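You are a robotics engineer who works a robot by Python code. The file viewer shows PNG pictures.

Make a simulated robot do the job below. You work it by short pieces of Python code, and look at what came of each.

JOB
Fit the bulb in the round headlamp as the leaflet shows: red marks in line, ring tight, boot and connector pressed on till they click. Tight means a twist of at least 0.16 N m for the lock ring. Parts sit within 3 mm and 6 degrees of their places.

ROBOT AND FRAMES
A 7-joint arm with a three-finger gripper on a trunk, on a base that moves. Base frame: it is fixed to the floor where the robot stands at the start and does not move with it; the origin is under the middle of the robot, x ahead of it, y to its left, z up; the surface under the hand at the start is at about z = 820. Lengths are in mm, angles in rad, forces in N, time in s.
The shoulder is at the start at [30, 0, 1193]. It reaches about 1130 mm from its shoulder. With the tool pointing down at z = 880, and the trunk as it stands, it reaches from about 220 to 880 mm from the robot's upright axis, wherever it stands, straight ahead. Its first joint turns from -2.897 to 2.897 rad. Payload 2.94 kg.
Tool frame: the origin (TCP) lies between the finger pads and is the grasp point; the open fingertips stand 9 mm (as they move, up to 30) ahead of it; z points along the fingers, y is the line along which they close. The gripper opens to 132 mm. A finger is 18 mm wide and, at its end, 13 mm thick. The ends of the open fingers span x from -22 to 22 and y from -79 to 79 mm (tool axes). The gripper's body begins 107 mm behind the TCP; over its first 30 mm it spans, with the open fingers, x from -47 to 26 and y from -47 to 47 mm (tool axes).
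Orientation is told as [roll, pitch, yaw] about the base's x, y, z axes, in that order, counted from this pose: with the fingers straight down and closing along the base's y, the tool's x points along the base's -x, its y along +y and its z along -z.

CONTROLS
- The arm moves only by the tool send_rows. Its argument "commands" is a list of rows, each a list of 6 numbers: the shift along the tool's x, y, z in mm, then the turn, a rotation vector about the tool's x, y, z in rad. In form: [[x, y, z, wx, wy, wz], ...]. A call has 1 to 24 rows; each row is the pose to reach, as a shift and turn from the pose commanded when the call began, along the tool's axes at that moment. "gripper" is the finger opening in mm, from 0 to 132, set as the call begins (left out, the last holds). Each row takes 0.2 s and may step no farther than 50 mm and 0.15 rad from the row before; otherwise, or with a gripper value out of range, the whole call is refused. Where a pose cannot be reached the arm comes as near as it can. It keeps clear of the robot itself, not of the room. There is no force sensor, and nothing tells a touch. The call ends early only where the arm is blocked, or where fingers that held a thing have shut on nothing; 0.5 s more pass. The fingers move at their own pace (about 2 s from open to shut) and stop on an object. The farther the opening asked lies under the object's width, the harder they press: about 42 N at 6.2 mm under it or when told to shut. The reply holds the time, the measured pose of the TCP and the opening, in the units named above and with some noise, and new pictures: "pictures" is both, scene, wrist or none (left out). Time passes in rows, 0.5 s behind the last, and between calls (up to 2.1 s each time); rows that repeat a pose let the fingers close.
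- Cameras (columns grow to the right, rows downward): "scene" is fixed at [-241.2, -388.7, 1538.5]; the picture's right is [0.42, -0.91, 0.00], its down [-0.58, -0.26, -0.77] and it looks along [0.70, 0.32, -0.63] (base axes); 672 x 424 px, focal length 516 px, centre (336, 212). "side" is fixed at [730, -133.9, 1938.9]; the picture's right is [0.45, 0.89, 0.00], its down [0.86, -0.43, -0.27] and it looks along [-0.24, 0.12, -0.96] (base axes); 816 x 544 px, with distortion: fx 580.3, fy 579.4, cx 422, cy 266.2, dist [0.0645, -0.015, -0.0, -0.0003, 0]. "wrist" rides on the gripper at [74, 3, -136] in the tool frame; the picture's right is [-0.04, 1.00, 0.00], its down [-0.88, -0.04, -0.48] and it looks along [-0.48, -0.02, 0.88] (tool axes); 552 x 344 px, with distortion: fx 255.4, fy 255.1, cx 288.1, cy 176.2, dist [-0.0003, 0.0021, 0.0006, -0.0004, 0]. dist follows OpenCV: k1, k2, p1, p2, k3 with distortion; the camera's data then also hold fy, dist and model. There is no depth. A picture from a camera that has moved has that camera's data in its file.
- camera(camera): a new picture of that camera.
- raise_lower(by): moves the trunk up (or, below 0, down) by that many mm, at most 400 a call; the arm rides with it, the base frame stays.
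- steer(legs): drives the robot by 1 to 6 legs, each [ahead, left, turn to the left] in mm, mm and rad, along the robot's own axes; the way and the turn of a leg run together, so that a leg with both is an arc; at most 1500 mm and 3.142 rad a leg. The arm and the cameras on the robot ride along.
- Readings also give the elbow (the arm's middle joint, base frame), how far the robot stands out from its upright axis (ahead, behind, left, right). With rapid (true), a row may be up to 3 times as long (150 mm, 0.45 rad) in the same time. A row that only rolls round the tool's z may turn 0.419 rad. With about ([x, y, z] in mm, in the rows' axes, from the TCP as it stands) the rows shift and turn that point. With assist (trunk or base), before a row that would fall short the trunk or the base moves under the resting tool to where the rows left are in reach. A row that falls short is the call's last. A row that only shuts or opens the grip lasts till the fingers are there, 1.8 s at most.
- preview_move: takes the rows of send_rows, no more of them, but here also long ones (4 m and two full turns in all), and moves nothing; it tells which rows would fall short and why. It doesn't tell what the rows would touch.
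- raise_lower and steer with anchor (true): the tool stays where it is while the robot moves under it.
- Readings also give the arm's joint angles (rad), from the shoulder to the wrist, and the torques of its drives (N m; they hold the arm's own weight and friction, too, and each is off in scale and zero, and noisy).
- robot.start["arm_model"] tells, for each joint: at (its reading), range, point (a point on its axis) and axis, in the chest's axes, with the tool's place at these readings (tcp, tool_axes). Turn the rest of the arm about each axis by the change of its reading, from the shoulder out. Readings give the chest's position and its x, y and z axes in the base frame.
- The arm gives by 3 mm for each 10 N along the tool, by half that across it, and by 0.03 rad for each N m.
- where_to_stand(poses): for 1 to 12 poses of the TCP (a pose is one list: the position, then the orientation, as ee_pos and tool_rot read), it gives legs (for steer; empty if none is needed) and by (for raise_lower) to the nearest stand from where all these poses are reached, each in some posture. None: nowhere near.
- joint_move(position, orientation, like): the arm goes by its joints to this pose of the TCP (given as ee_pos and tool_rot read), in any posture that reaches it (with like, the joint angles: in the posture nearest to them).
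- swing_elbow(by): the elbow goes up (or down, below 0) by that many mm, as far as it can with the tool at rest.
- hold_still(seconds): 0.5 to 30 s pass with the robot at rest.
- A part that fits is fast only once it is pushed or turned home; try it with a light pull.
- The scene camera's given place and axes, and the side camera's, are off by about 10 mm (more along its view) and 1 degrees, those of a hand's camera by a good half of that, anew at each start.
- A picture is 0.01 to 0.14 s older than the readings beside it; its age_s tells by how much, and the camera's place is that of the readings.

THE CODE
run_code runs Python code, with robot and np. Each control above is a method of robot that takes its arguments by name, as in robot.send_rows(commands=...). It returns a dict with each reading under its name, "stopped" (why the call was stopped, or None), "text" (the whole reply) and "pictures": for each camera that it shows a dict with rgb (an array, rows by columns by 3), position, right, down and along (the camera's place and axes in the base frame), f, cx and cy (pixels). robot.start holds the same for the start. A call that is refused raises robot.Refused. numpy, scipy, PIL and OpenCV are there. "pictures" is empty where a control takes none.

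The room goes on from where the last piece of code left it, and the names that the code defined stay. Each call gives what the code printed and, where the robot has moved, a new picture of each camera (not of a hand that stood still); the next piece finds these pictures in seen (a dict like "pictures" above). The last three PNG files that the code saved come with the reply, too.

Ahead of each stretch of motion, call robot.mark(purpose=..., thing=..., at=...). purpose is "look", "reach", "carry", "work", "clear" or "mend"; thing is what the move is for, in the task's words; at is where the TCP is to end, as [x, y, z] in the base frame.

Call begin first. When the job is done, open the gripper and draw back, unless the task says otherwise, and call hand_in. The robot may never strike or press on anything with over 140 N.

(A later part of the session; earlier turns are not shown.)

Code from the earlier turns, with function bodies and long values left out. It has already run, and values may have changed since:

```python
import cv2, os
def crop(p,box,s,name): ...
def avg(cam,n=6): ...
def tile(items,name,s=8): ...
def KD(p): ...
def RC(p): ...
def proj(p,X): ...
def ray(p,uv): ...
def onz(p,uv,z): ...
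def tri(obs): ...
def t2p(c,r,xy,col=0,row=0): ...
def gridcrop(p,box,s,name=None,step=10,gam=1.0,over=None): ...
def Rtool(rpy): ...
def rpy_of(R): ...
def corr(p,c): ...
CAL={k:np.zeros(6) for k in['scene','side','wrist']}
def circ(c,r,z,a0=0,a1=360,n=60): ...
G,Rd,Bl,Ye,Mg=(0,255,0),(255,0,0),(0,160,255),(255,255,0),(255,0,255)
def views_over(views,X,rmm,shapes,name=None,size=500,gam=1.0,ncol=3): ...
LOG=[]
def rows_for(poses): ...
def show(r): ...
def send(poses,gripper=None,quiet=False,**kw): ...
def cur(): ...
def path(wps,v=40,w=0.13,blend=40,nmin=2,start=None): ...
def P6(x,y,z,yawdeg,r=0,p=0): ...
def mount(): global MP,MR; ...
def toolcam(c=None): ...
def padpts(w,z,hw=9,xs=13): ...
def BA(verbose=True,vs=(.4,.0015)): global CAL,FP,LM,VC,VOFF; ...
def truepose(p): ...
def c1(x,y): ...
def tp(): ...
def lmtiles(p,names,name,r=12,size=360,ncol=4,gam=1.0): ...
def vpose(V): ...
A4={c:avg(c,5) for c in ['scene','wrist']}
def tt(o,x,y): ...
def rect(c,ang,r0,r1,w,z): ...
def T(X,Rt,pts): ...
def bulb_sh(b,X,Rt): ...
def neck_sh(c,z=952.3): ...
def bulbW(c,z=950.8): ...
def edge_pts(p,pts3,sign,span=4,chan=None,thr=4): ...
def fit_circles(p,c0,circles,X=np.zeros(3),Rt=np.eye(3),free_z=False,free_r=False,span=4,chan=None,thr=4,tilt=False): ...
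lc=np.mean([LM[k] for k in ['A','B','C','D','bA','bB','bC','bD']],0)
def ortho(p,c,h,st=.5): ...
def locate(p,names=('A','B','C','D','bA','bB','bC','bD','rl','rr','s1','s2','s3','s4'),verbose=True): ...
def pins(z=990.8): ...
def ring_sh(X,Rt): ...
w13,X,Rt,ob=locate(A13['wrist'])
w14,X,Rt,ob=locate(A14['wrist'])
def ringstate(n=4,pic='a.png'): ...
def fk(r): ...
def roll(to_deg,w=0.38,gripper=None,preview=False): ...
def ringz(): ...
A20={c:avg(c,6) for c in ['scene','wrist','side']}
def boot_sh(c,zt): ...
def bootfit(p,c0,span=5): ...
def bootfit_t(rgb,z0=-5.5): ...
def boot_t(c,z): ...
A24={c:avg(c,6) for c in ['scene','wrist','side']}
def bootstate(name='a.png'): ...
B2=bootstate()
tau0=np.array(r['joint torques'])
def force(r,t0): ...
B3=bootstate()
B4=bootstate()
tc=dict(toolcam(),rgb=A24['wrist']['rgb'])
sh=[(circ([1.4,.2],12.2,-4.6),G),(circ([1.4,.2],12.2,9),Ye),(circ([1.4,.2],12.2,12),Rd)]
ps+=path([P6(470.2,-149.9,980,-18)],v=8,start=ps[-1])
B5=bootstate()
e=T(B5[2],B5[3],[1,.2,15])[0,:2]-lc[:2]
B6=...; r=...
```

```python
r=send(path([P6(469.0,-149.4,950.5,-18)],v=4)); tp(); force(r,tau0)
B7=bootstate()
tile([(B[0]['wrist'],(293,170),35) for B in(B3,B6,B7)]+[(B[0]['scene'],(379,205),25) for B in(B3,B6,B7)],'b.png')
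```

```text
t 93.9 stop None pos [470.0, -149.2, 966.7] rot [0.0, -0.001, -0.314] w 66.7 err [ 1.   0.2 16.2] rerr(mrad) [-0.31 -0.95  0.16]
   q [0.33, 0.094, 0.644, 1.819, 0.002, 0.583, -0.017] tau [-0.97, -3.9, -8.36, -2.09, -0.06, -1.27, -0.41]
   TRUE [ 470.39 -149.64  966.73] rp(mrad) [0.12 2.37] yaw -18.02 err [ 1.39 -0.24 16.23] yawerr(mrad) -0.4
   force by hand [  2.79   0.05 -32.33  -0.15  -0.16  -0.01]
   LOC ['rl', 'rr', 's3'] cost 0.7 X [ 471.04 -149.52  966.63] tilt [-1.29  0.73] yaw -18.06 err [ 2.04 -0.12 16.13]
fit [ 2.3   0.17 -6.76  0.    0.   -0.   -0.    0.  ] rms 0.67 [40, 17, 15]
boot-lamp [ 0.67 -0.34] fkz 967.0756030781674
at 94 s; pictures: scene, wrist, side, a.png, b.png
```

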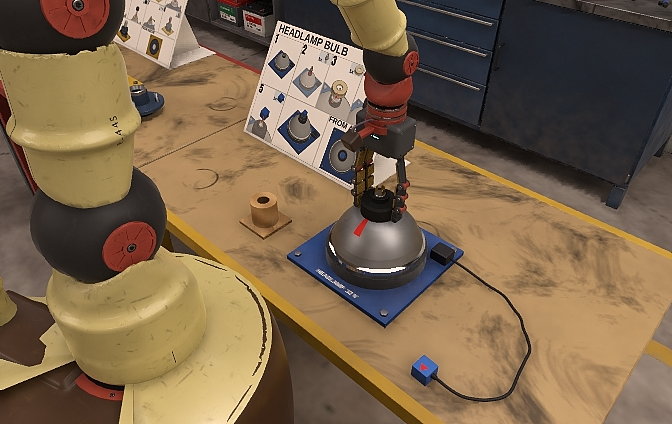

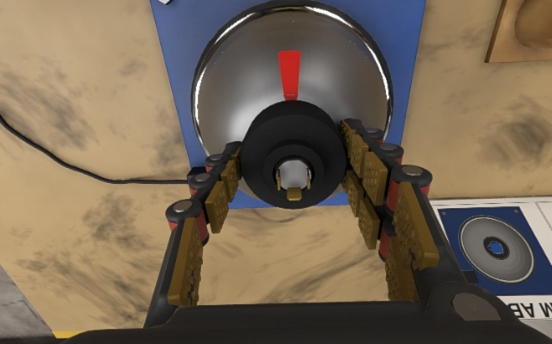

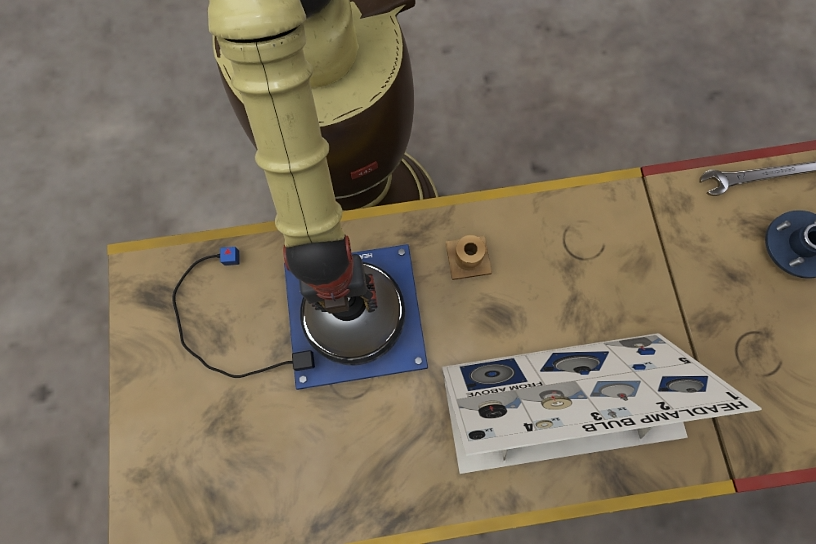

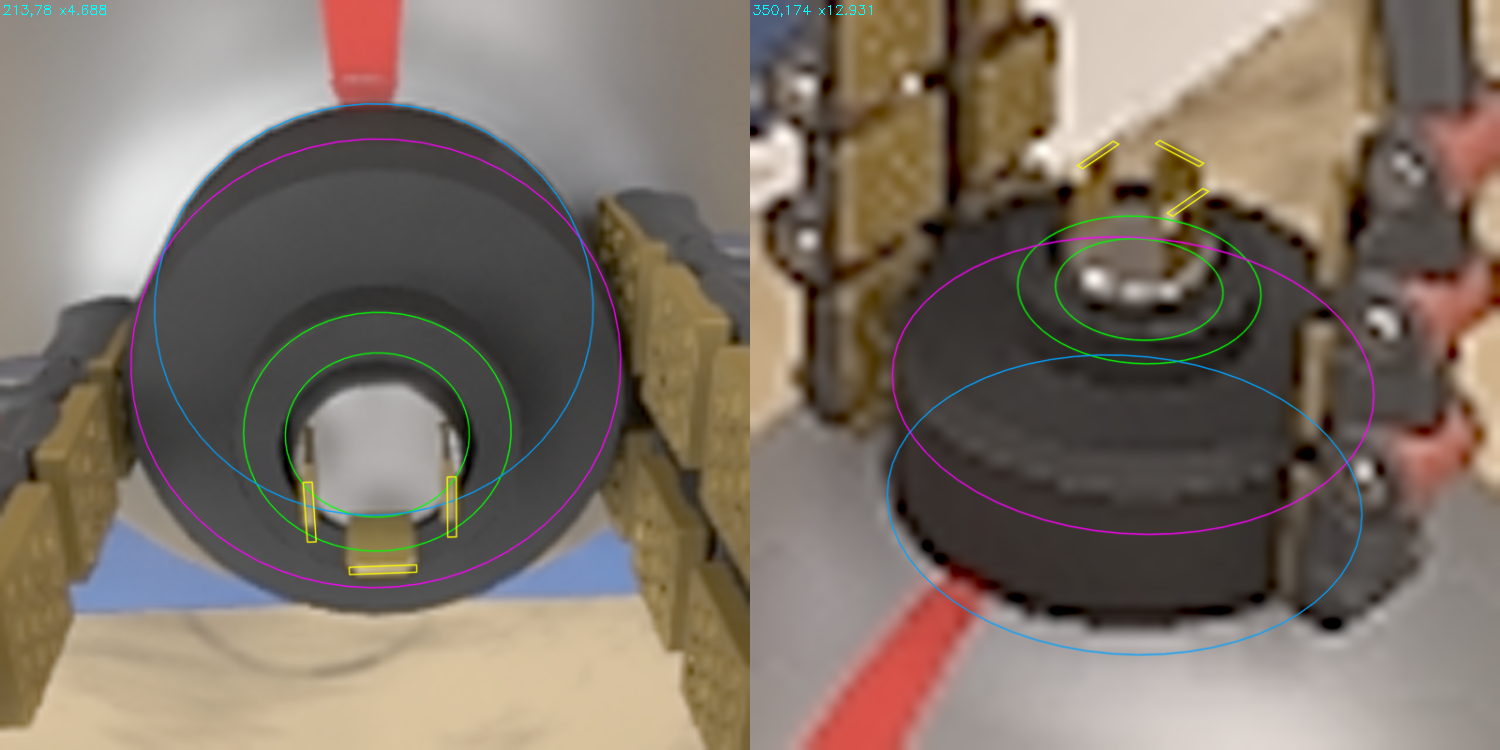

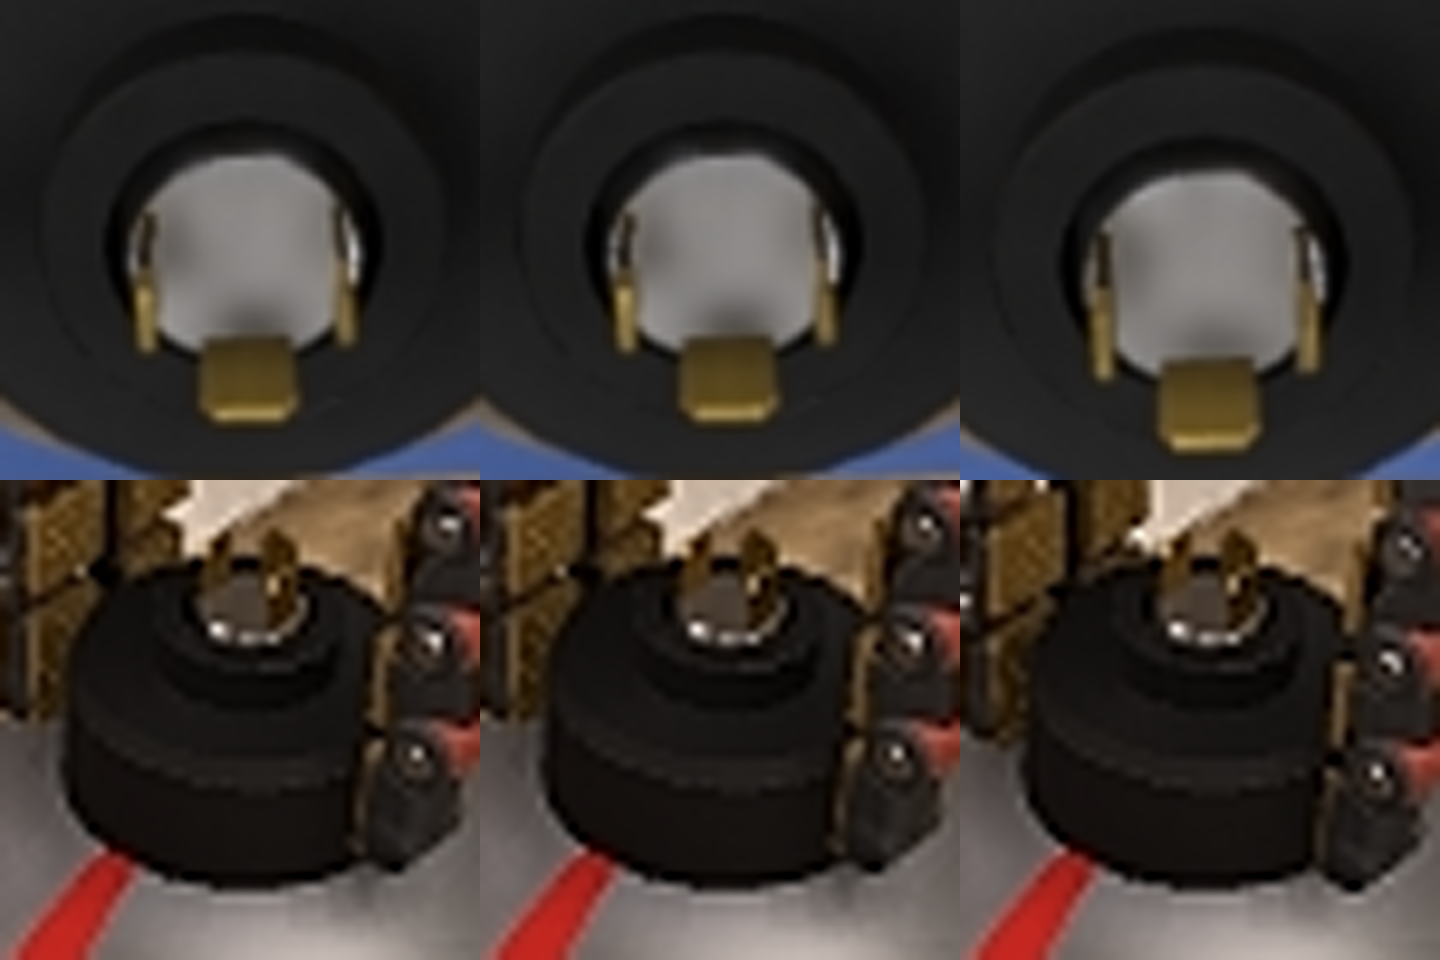

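```python
r=send(path([P6(469.8,-149.6,962,-18),P6(469.8,-149.6,966.0,-18)],v=3.5,blend=.5)); tp()
tau0=np.mean([LOG[-8][2]['joint torques'],LOG[-7][2]['joint torques'],LOG[-5][2]['joint torques'],LOG[-4][2]['joint torques']],0); print(tau0)
force(r,tau0)
B8=bootstate()
tile([(B[0]['wrist'],(293,170),35) for B in(B6,B7,B8)]+[(B[0]['scene'],(379,205),25) for B in(B6,B7,B8)],'b.png')
```

```text
t 95.3 stop None pos [470.0, -149.2, 966.7] rot [0.0, 0.0, -0.314] w 66.7 err [0.2 0.4 0.7] rerr(mrad) [0.   0.   0.16]
   q [0.33, 0.082, 0.646, 1.831, 0.002, 0.579, -0.017] tau [-2.94, -17.0, -20.94, -8.59, 0.38, 0.54, -0.37]
   TRUE [ 470.43 -149.63  966.7 ] rp(mrad) [-0.01  2.77] yaw -18.01 err [ 0.63 -0.03  0.7 ] yawerr(mrad) -0.2
[ -0.42 -15.88 -21.25 -10.6   -0.1   -0.26  -0.41]
   force by hand [-1.94  5.45  2.66 -0.15 -0.05 -0.02]
   LOC ['rl', 'rr', 's3'] cost 0.8 X [ 471.02 -149.54  966.67] tilt [-1.68  0.82] yaw -18.06 err [1.22 0.06 0.67]
fit [ 2.29  0.19 -6.71  0.    0.   -0.   -0.    0.  ] rms 0.67 [40, 17, 15]
boot-lamp [ 0.65 -0.36] fkz 966.3041704913255
at 95 s; pictures: scene, wrist, side, a.png, b.png
```

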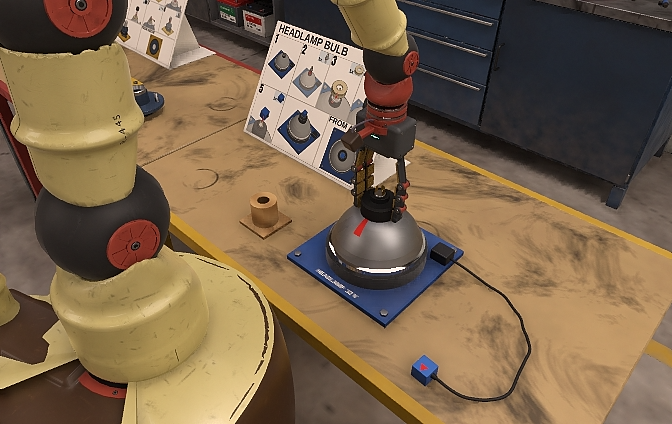

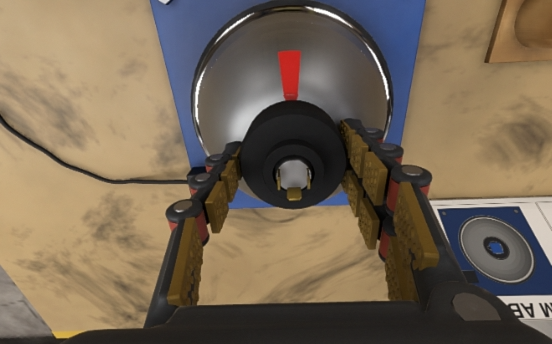

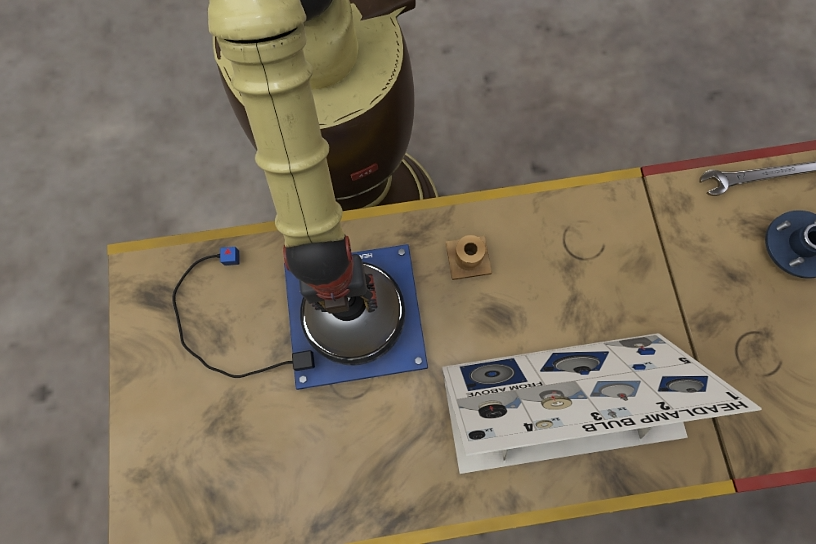

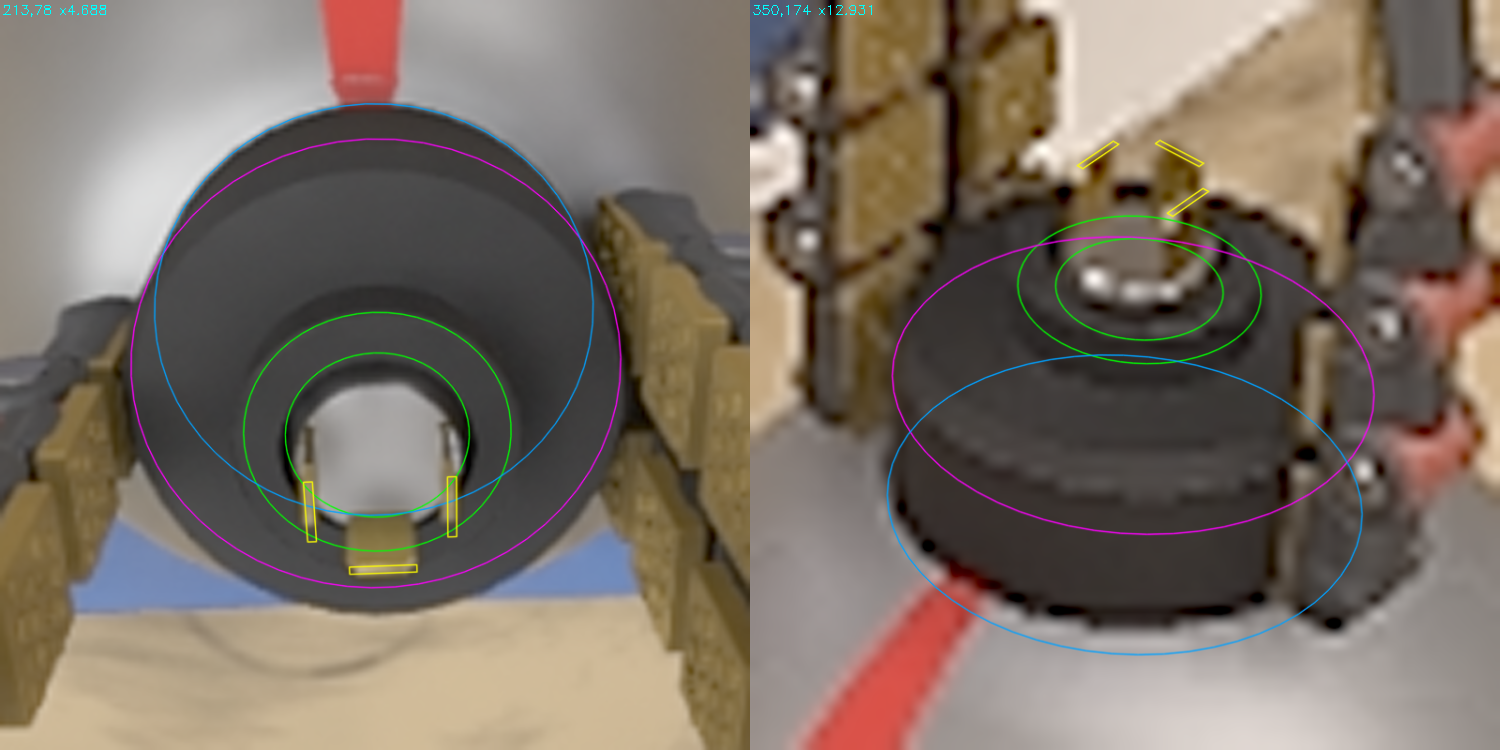

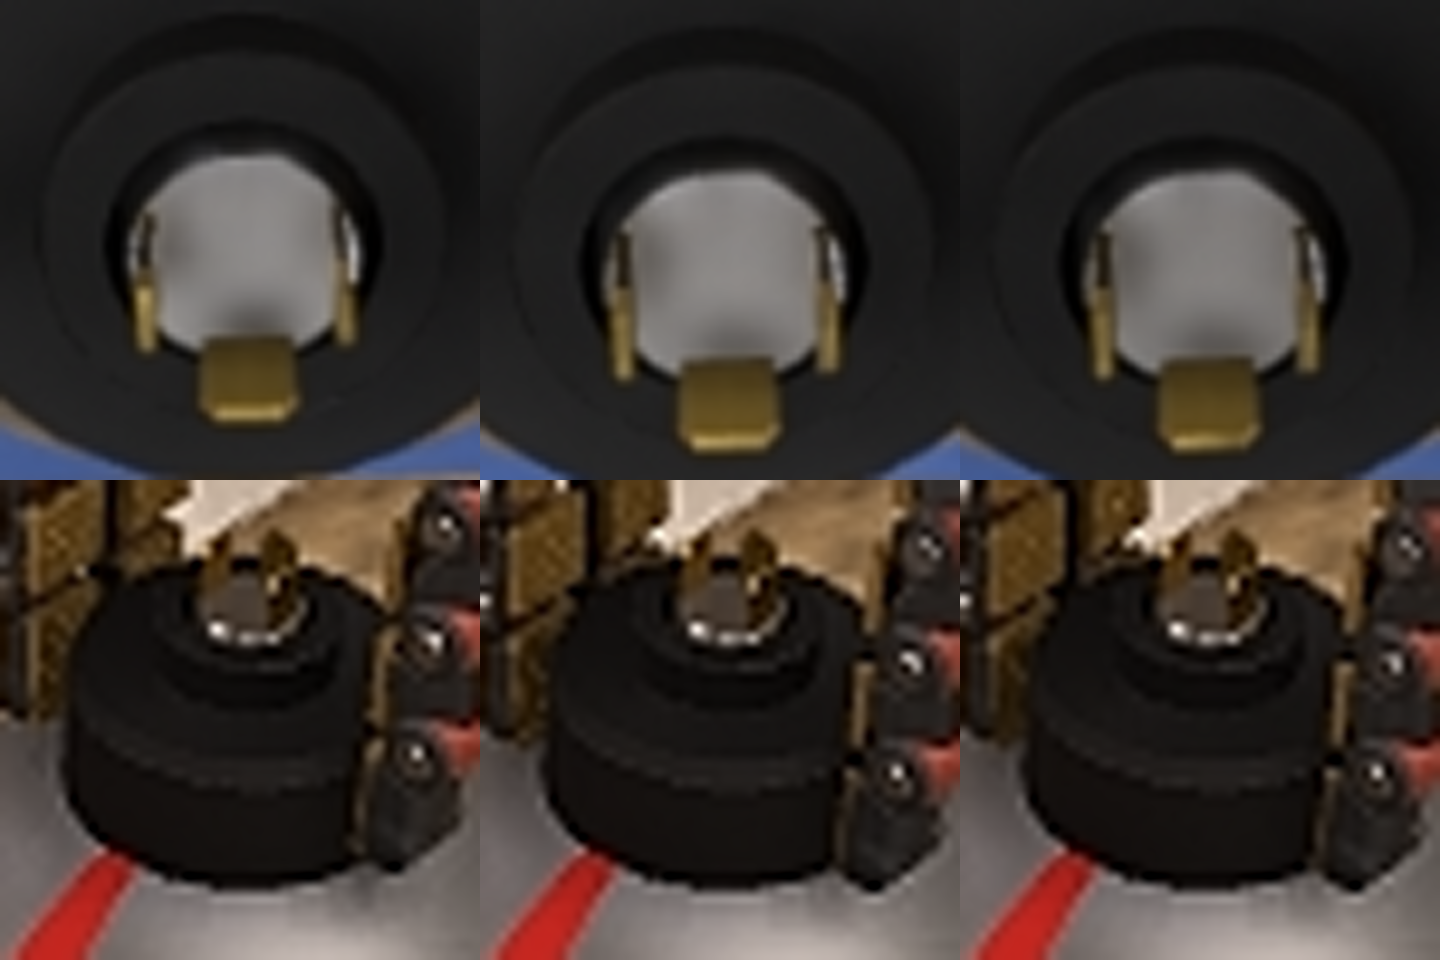

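```python
r=send([P6(470.0,-150.0,967.1,-18)]); tp(); force(r,tau0)
B9=bootstate()
tile([(B[0]['wrist'],(293,170),35) for B in(B7,B8,B9)]+[(B[0]['scene'],(379,205),25) for B in(B7,B8,B9)],'b.png')
```

```text
t 95.7 stop None pos [470.0, -149.2, 966.7] rot [0.0, 0.0, -0.314] w 66.7 err [ 0.   0.8 -0.4] rerr(mrad) [0.   0.   0.16]
   q [0.33, 0.08, 0.646, 1.833, 0.002, 0.578, -0.017] tau [-0.49, -18.68, -23.17, -10.13, 0.08, 0.7, -0.44]
   TRUE [ 470.44 -149.6   966.69] rp(mrad) [0.2 2.8] yaw -18.01 err [ 0.44  0.4  -0.41] yawerr(mrad) -0.2
   force by hand [-3.39  1.84  7.8   0.05 -0.05  0.02]
   LOC ['rl', 'rr', 's3'] cost 0.8 X [ 471.03 -149.54  966.64] tilt [-1.67  0.93] yaw -18.06 err [ 1.03  0.46 -0.46]
fit [ 2.29  0.18 -6.69  0.    0.   -0.   -0.    0.  ] rms 0.69 [40, 17, 15]
boot-lamp [ 0.65 -0.36] fkz 967.155055874008
at 96 s; pictures: scene, wrist, side, a.png, b.png
```

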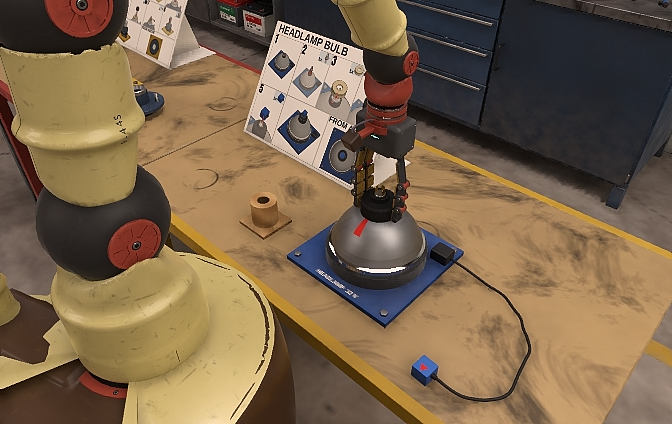

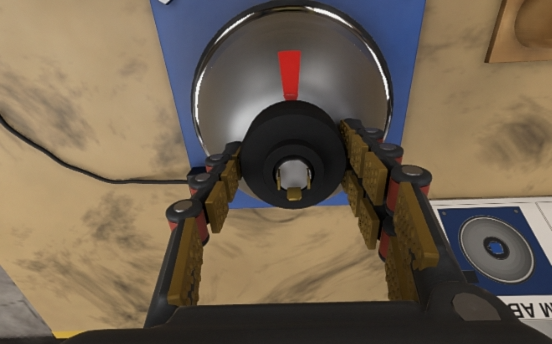

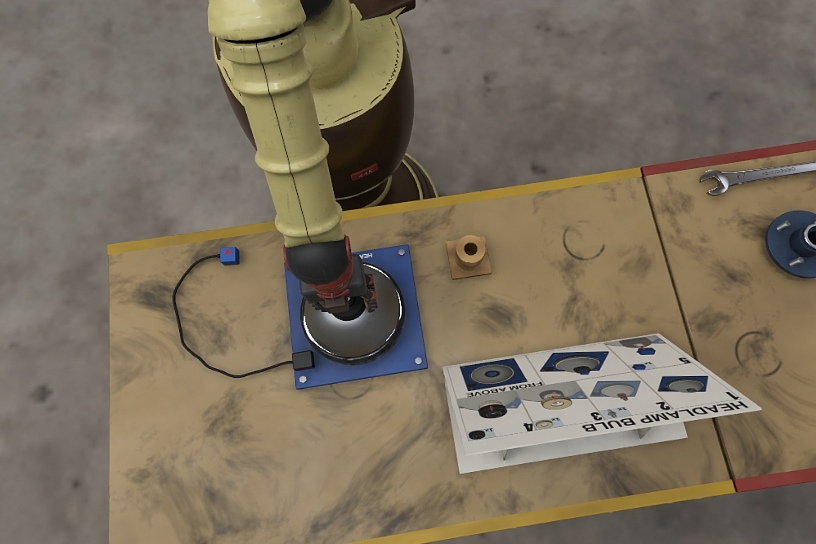

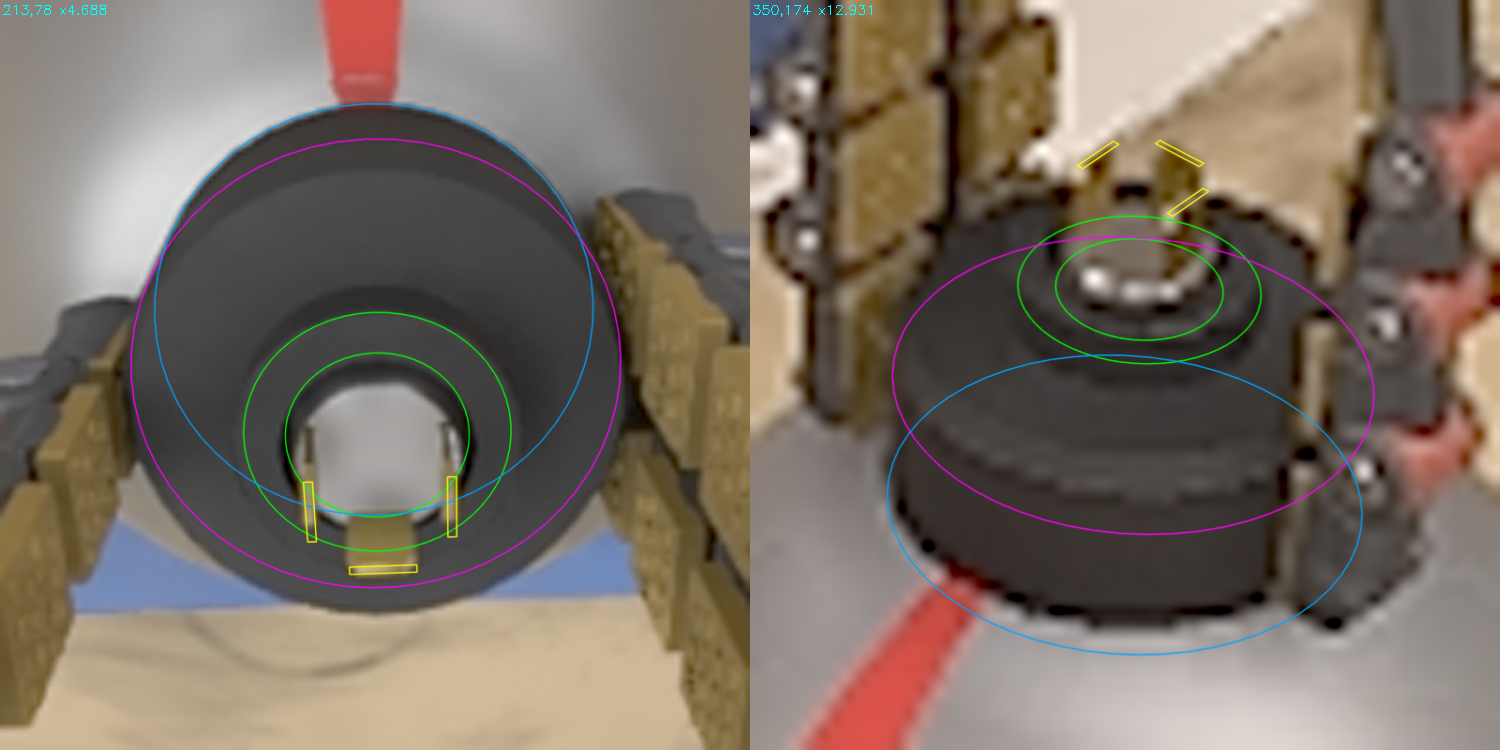

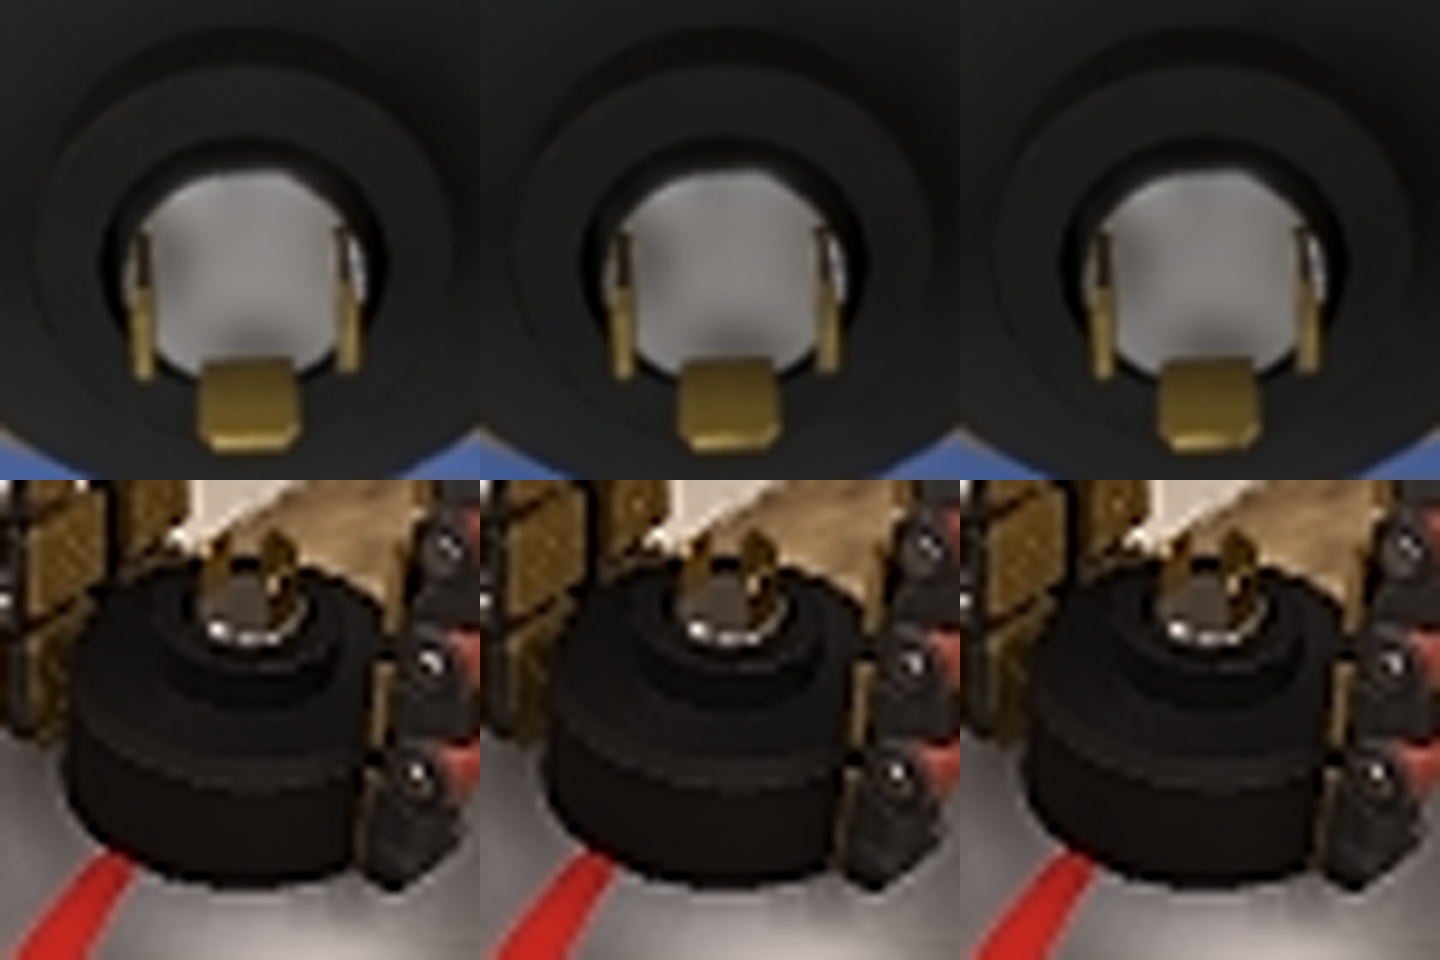

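```python
robot.mark(purpose='clear',thing='boot',at=[470,-149,1050])
r=send([P6(470.0,-149.8,965,-18)]*2,gripper=86)
A30={c:avg(c,8) for c in ['scene','side']}
SC=dict(VC['sc'],rgb=A30['scene']['rgb']); SD=dict(VC['sd'],rgb=A30['side']['rgb'])
def box_sh(c,yaw,a,b,z0,z1,col=G):
    t=rect(c,yaw,-a/2,a/2,b,z1); u=rect(c,yaw,-a/2,a/2,b,z0)
    return [(t,col),(u,Mg)]+[(np.array([t[i],u[i]]),col) for i in range(4)]
CN=LM['conn']
V=[SC,SD,VC['w11'],w13,w14]
views_over(V,CN-[0,0,10],36,[],'a.png',size=500,gam=.7)
views_over(V,CN-[0,0,10],36,box_sh(CN,-23,28,30,820.5,845),'b.png',size=500,gam=.7);
```

```text
t 96.9 stop None pos [469.6, -149.1, 965.1] rot [0.0, 0.0, -0.314] w 85.7 err [-0.4  0.7  0.1] rerr(mrad) [0.   0.   0.16]
   q [0.33, 0.082, 0.648, 1.831, 0.002, 0.578, -0.017] tau [0.16, -16.65, -21.21, -9.55, -0.03, -0.26, -0.43]
at 97 s; pictures: scene, wrist, side, a.png, b.png
```

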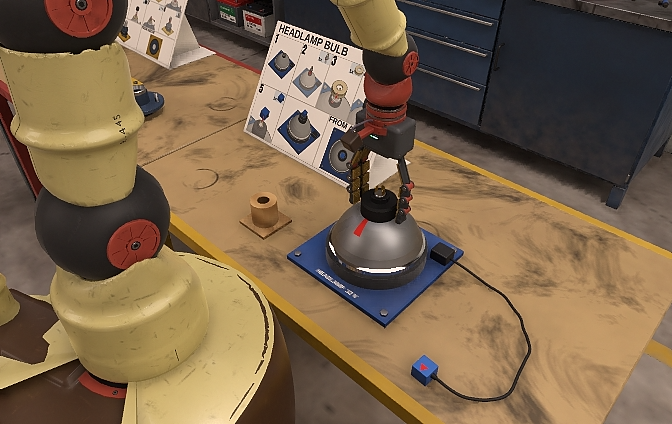

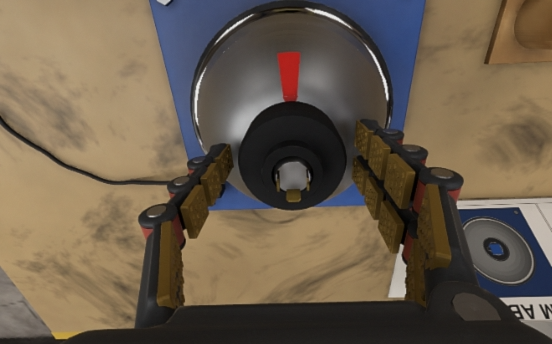

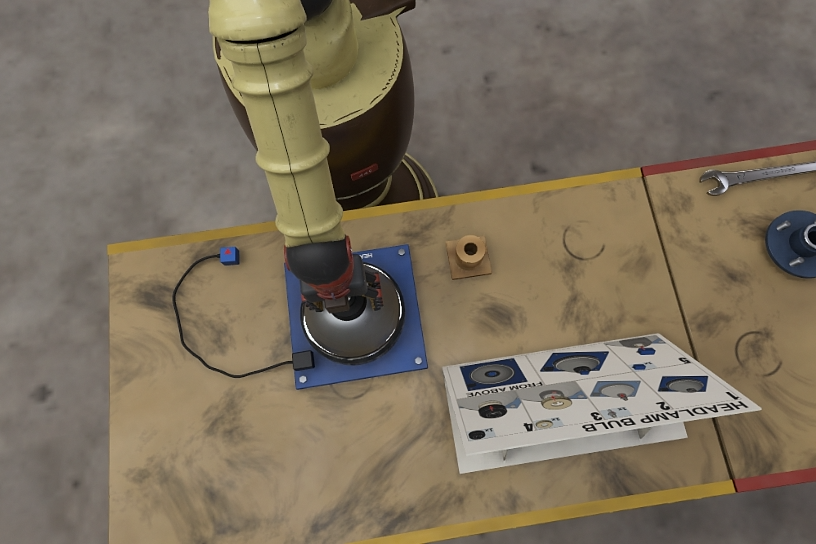

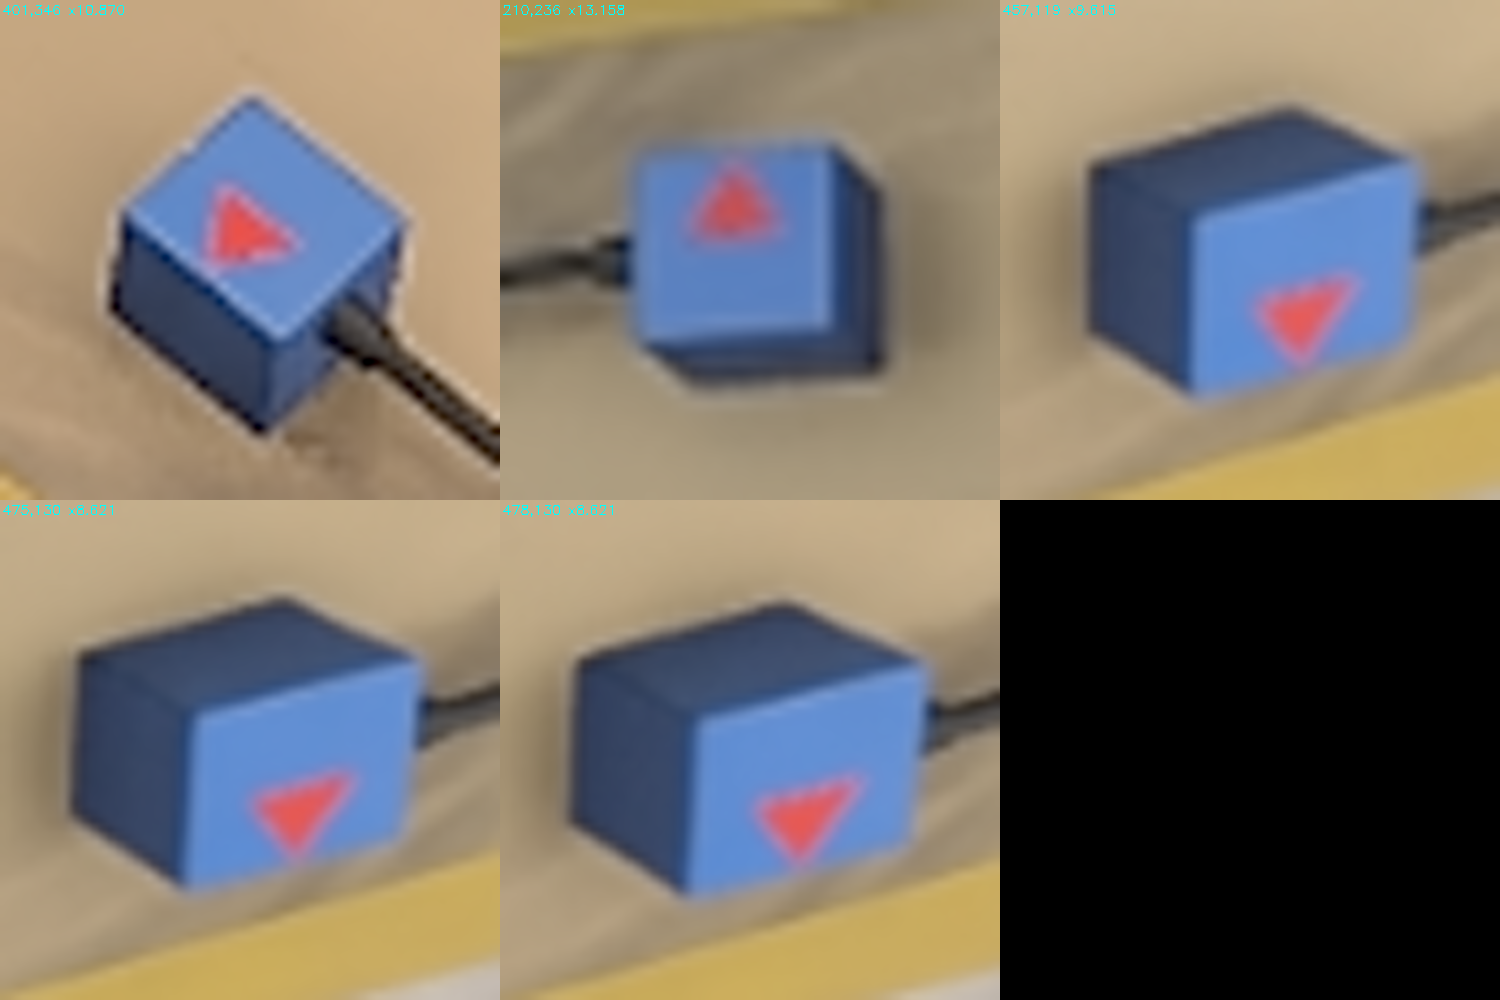

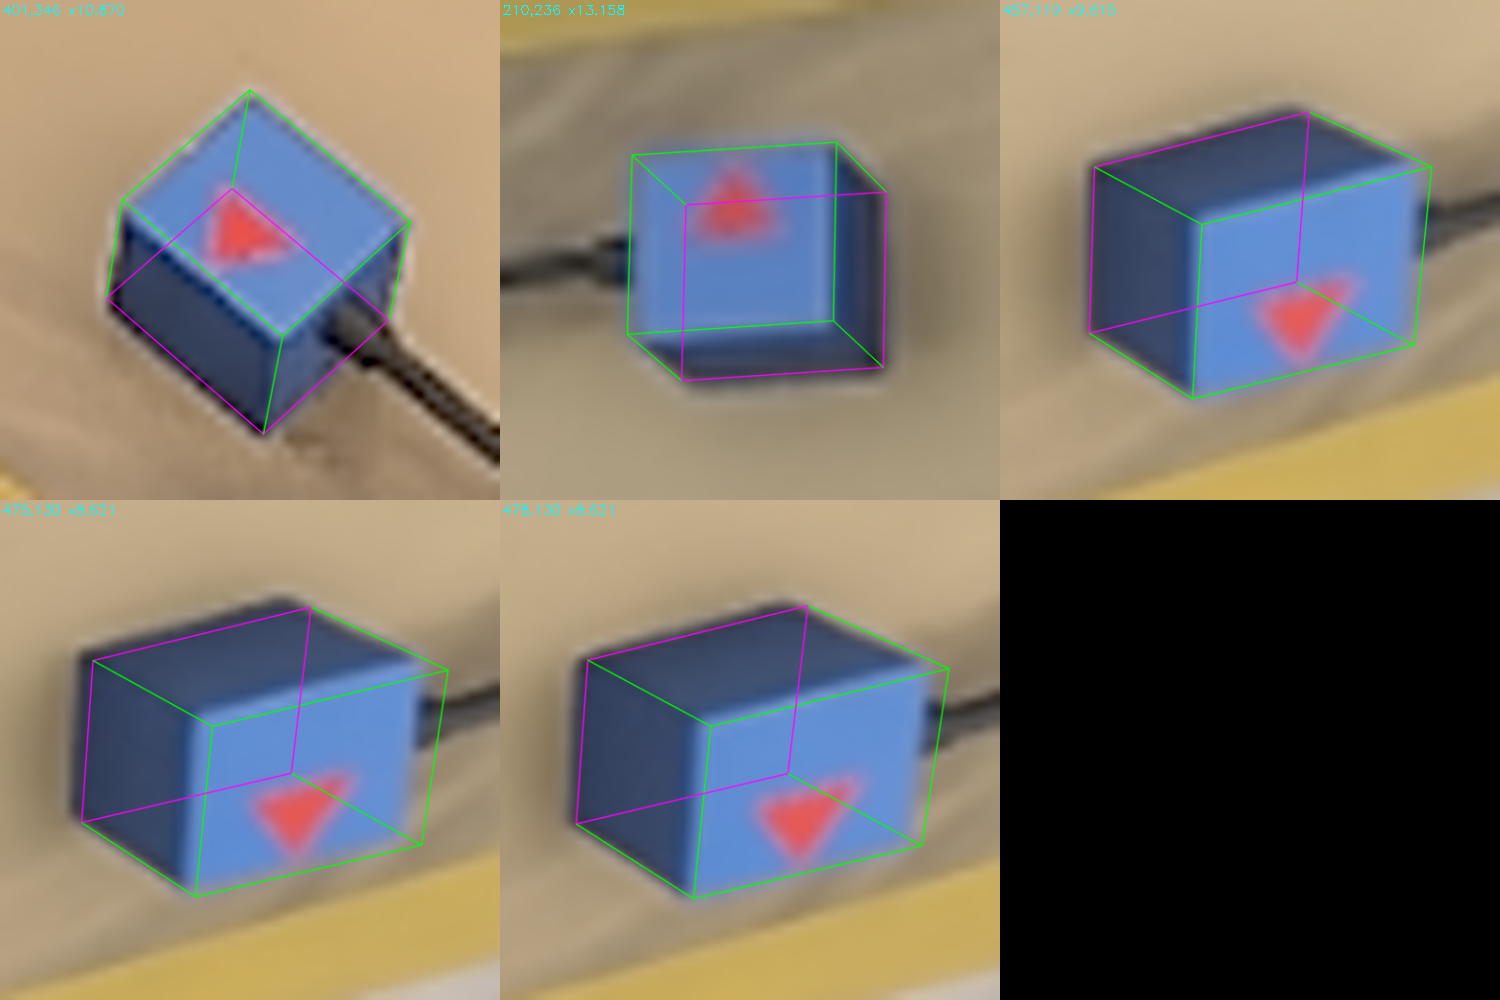

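```python
CY=-113.5
ps=path([P6(470,-149.8,1068,-22),P6(253,-317.3,1040,-102),P6(253,-317.3,900,CY)],v=38,w=0.14,blend=50)
print(len(ps)); print(robot.preview_move(commands=rows_for(ps+[P6(253,-317.3,853,CY)]))['text'])
robot.mark(purpose='reach',thing='connector',at=[252.6,-317.2,856])
r=send(ps); tp()
A31={c:avg(c,6) for c in ['scene','wrist','side']}
w31=corr(A31['wrist'],CAL['wrist'])
views_over([w31],[252.6,-317.2,840],45,box_sh([252.6,-317.2],-23.5,29,29,820.3,844.3),'a.png',size=900,ncol=1,gam=.7)
V=[dict(VC['sd'],rgb=A31['side']['rgb']),dict(VC['sc'],rgb=A31['scene']['rgb'])]
views_over(V,[lc[0],lc[1],962],46,[(circ(lc,17,977),G),(circ(lc,34,938.7),Bl)]+pins(),'b.png',size=700,ncol=2,gam=0.6);
```

```text
18
every row is in reach
t 101.0 stop None pos [252.2, -319.0, 902.4] rot [-0.002, 0.0, -1.979] w 85.7 err [-0.8 -1.7  2.4] rerr(mrad) [0.8  1.83 1.95]
   q [0.963, 0.04, 0.78, 1.96, 0.005, 0.363, 1.011] tau [-0.81, -14.08, -19.98, -7.15, -0.22, -0.22, -0.38]
   TRUE [ 253.75 -316.82  901.43] rp(mrad) [-3.08  3.82] yaw -113.44 err [0.75 0.48 1.43] yawerr(mrad) 1.1
at 101 s; pictures: scene, wrist, side, a.png, b.png
```

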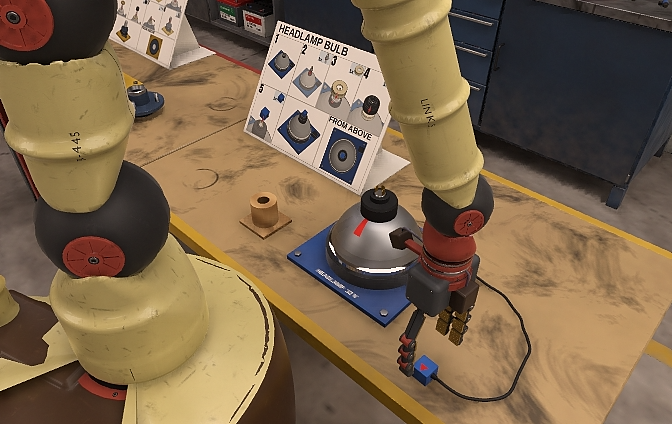

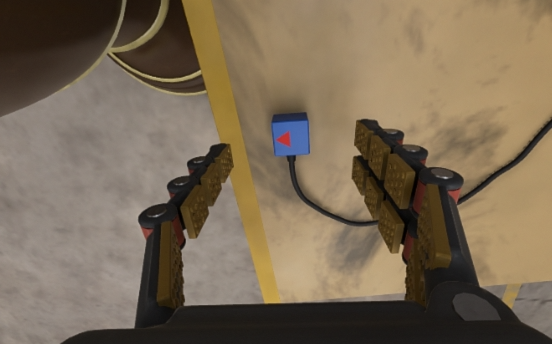

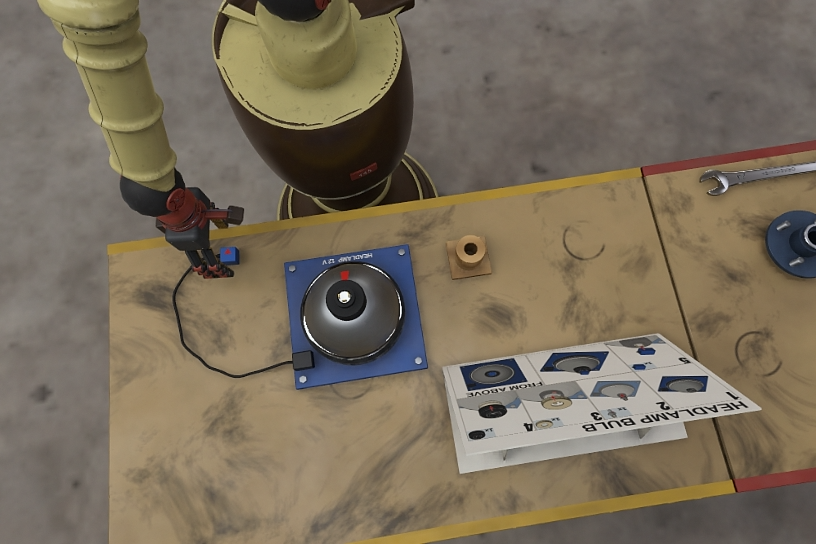

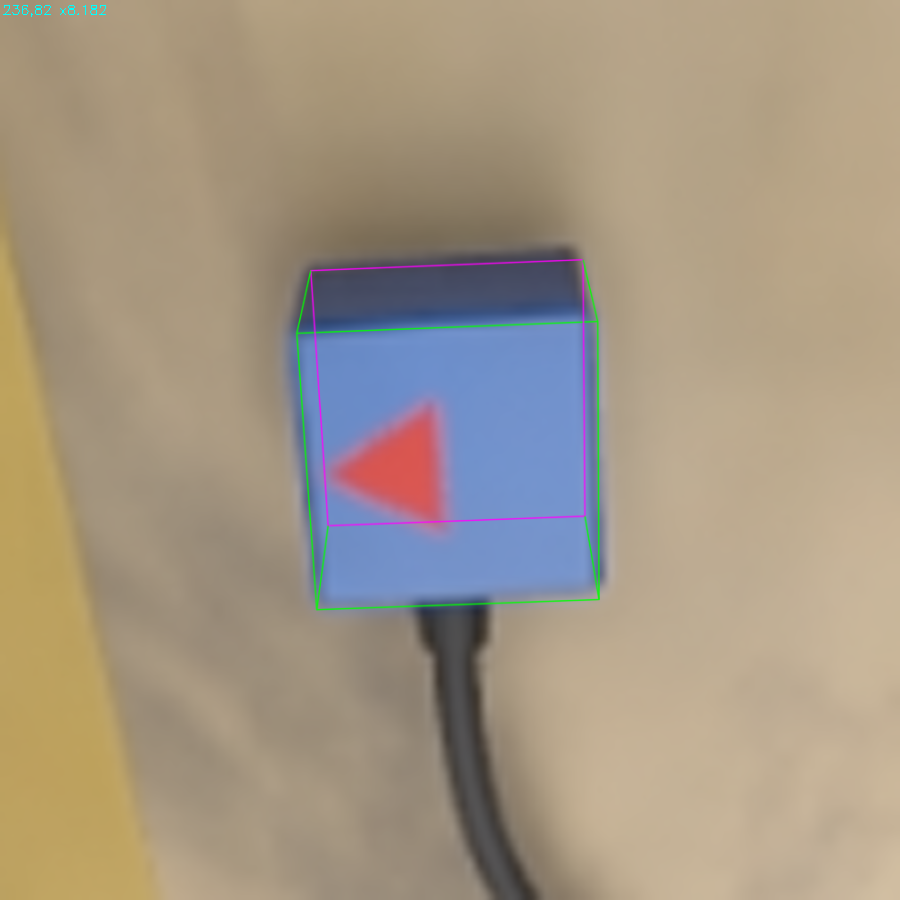

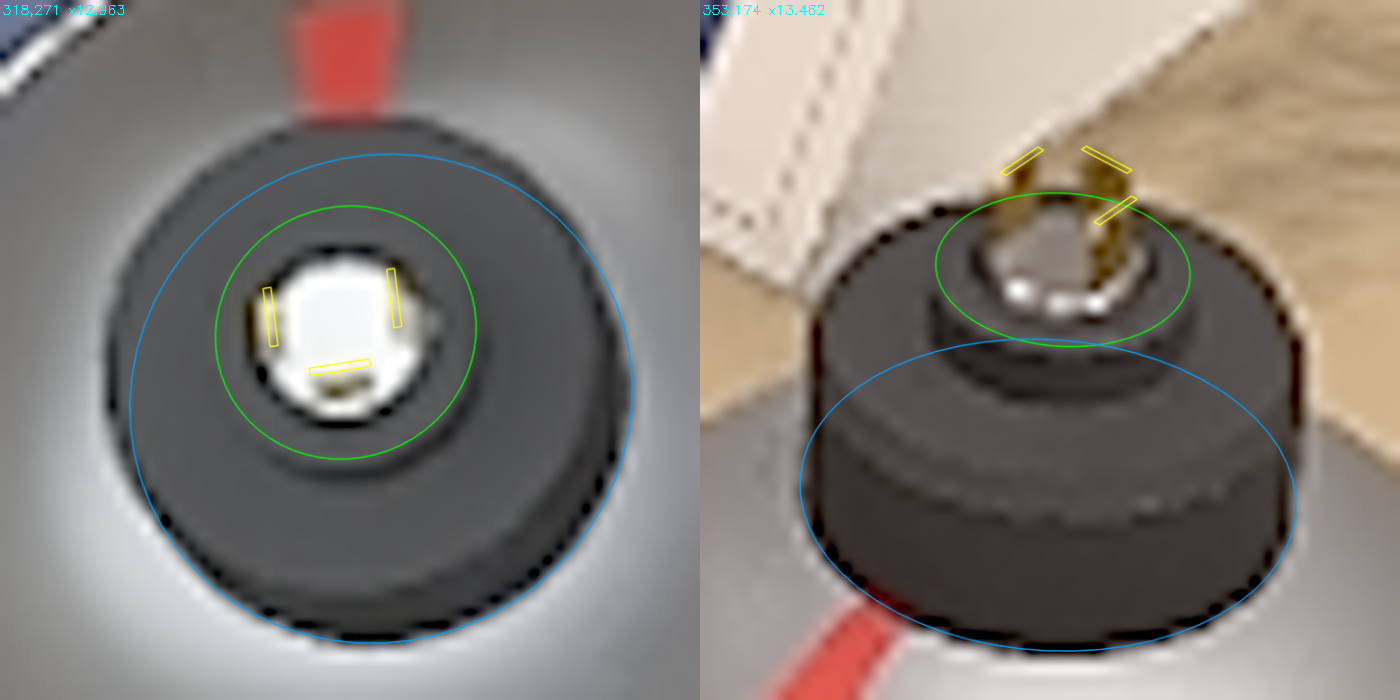

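```python
def redc(p,box=(240,100,350,200)):
    im=p['rgb'][box[1]:box[3],box[0]:box[2]].astype(float); m=(im[...,0]-im[...,2]>20)&(im[...,0]-im[...,1]>60)
    n,lab,stt,cen=cv2.connectedComponentsWithStats(m.astype(np.uint8)); k=1+np.argmin(np.linalg.norm(cen[1:]+box[:2]-[285,150],axis=1)+100*(stt[1:,4]<30))
    return cen[k]+box[:2]+.5
a0=onz(w31,redc(w31),844.3); print(a0)
r=send(path([P6(252.3,-317.0,854.3,-113.8)],v=16),gripper=62); tp()
A32=avg('wrist',5); w32=corr(A32,CAL['wrist']); a1=onz(w32,redc(w32),844.3); print(a1)
views_over([w32],[252.6,-317.2,840],45,box_sh([252.6,-316.6],-23.8,30,30,820.3,844.3),'a.png',size=700,ncol=1,gam=.7)
if np.linalg.norm(a1-a0)<2.5 and abs(r['ee_pos'][2]-856)<2.5:
    r=send([cur()]*4,gripper=22); tp()
    A33=avg('wrist',6)
    gridcrop(A33,(243,100,343,200),10,'b.png',gam=.7)
```

```text
[ 248.02 -314.87  844.3 ]
t 102.5 stop None pos [252.6, -317.0, 855.2] rot [-0.001, -0.001, -1.989] w 61.7 err [0.3 0.  0.9] rerr(mrad) [-0.51  1.32 -2.82]
   q [0.962, 0.124, 0.838, 1.913, -0.002, 0.265, 1.028] tau [-0.4, -15.48, -19.37, -5.4, -0.13, -0.35, -0.42]
   TRUE [ 253.74 -316.49  855.28] rp(mrad) [-0.86  0.3 ] yaw -113.95 err [1.44 0.51 0.98] yawerr(mrad) -2.7
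[ 248.29 -315.19  844.3 ]
t 105.0 stop None pos [252.3, -316.8, 855.7] rot [-0.005, 0.0, -1.99] w 30.0 err [0.  0.2 1.4] rerr(mrad) [ 2.03  4.57 -3.82]
   q [0.962, 0.124, 0.836, 1.913, -0.005, 0.269, 1.031] tau [-0.62, -15.49, -19.36, -5.51, -0.11, -0.24, -0.44]
   TRUE [ 253.54 -316.3   856.69] rp(mrad) [-3.79  1.7 ] yaw -113.88 err [1.24 0.7  2.39] yawerr(mrad) -1.4
at 105 s; pictures: scene, wrist, side, a.png, b.png
```

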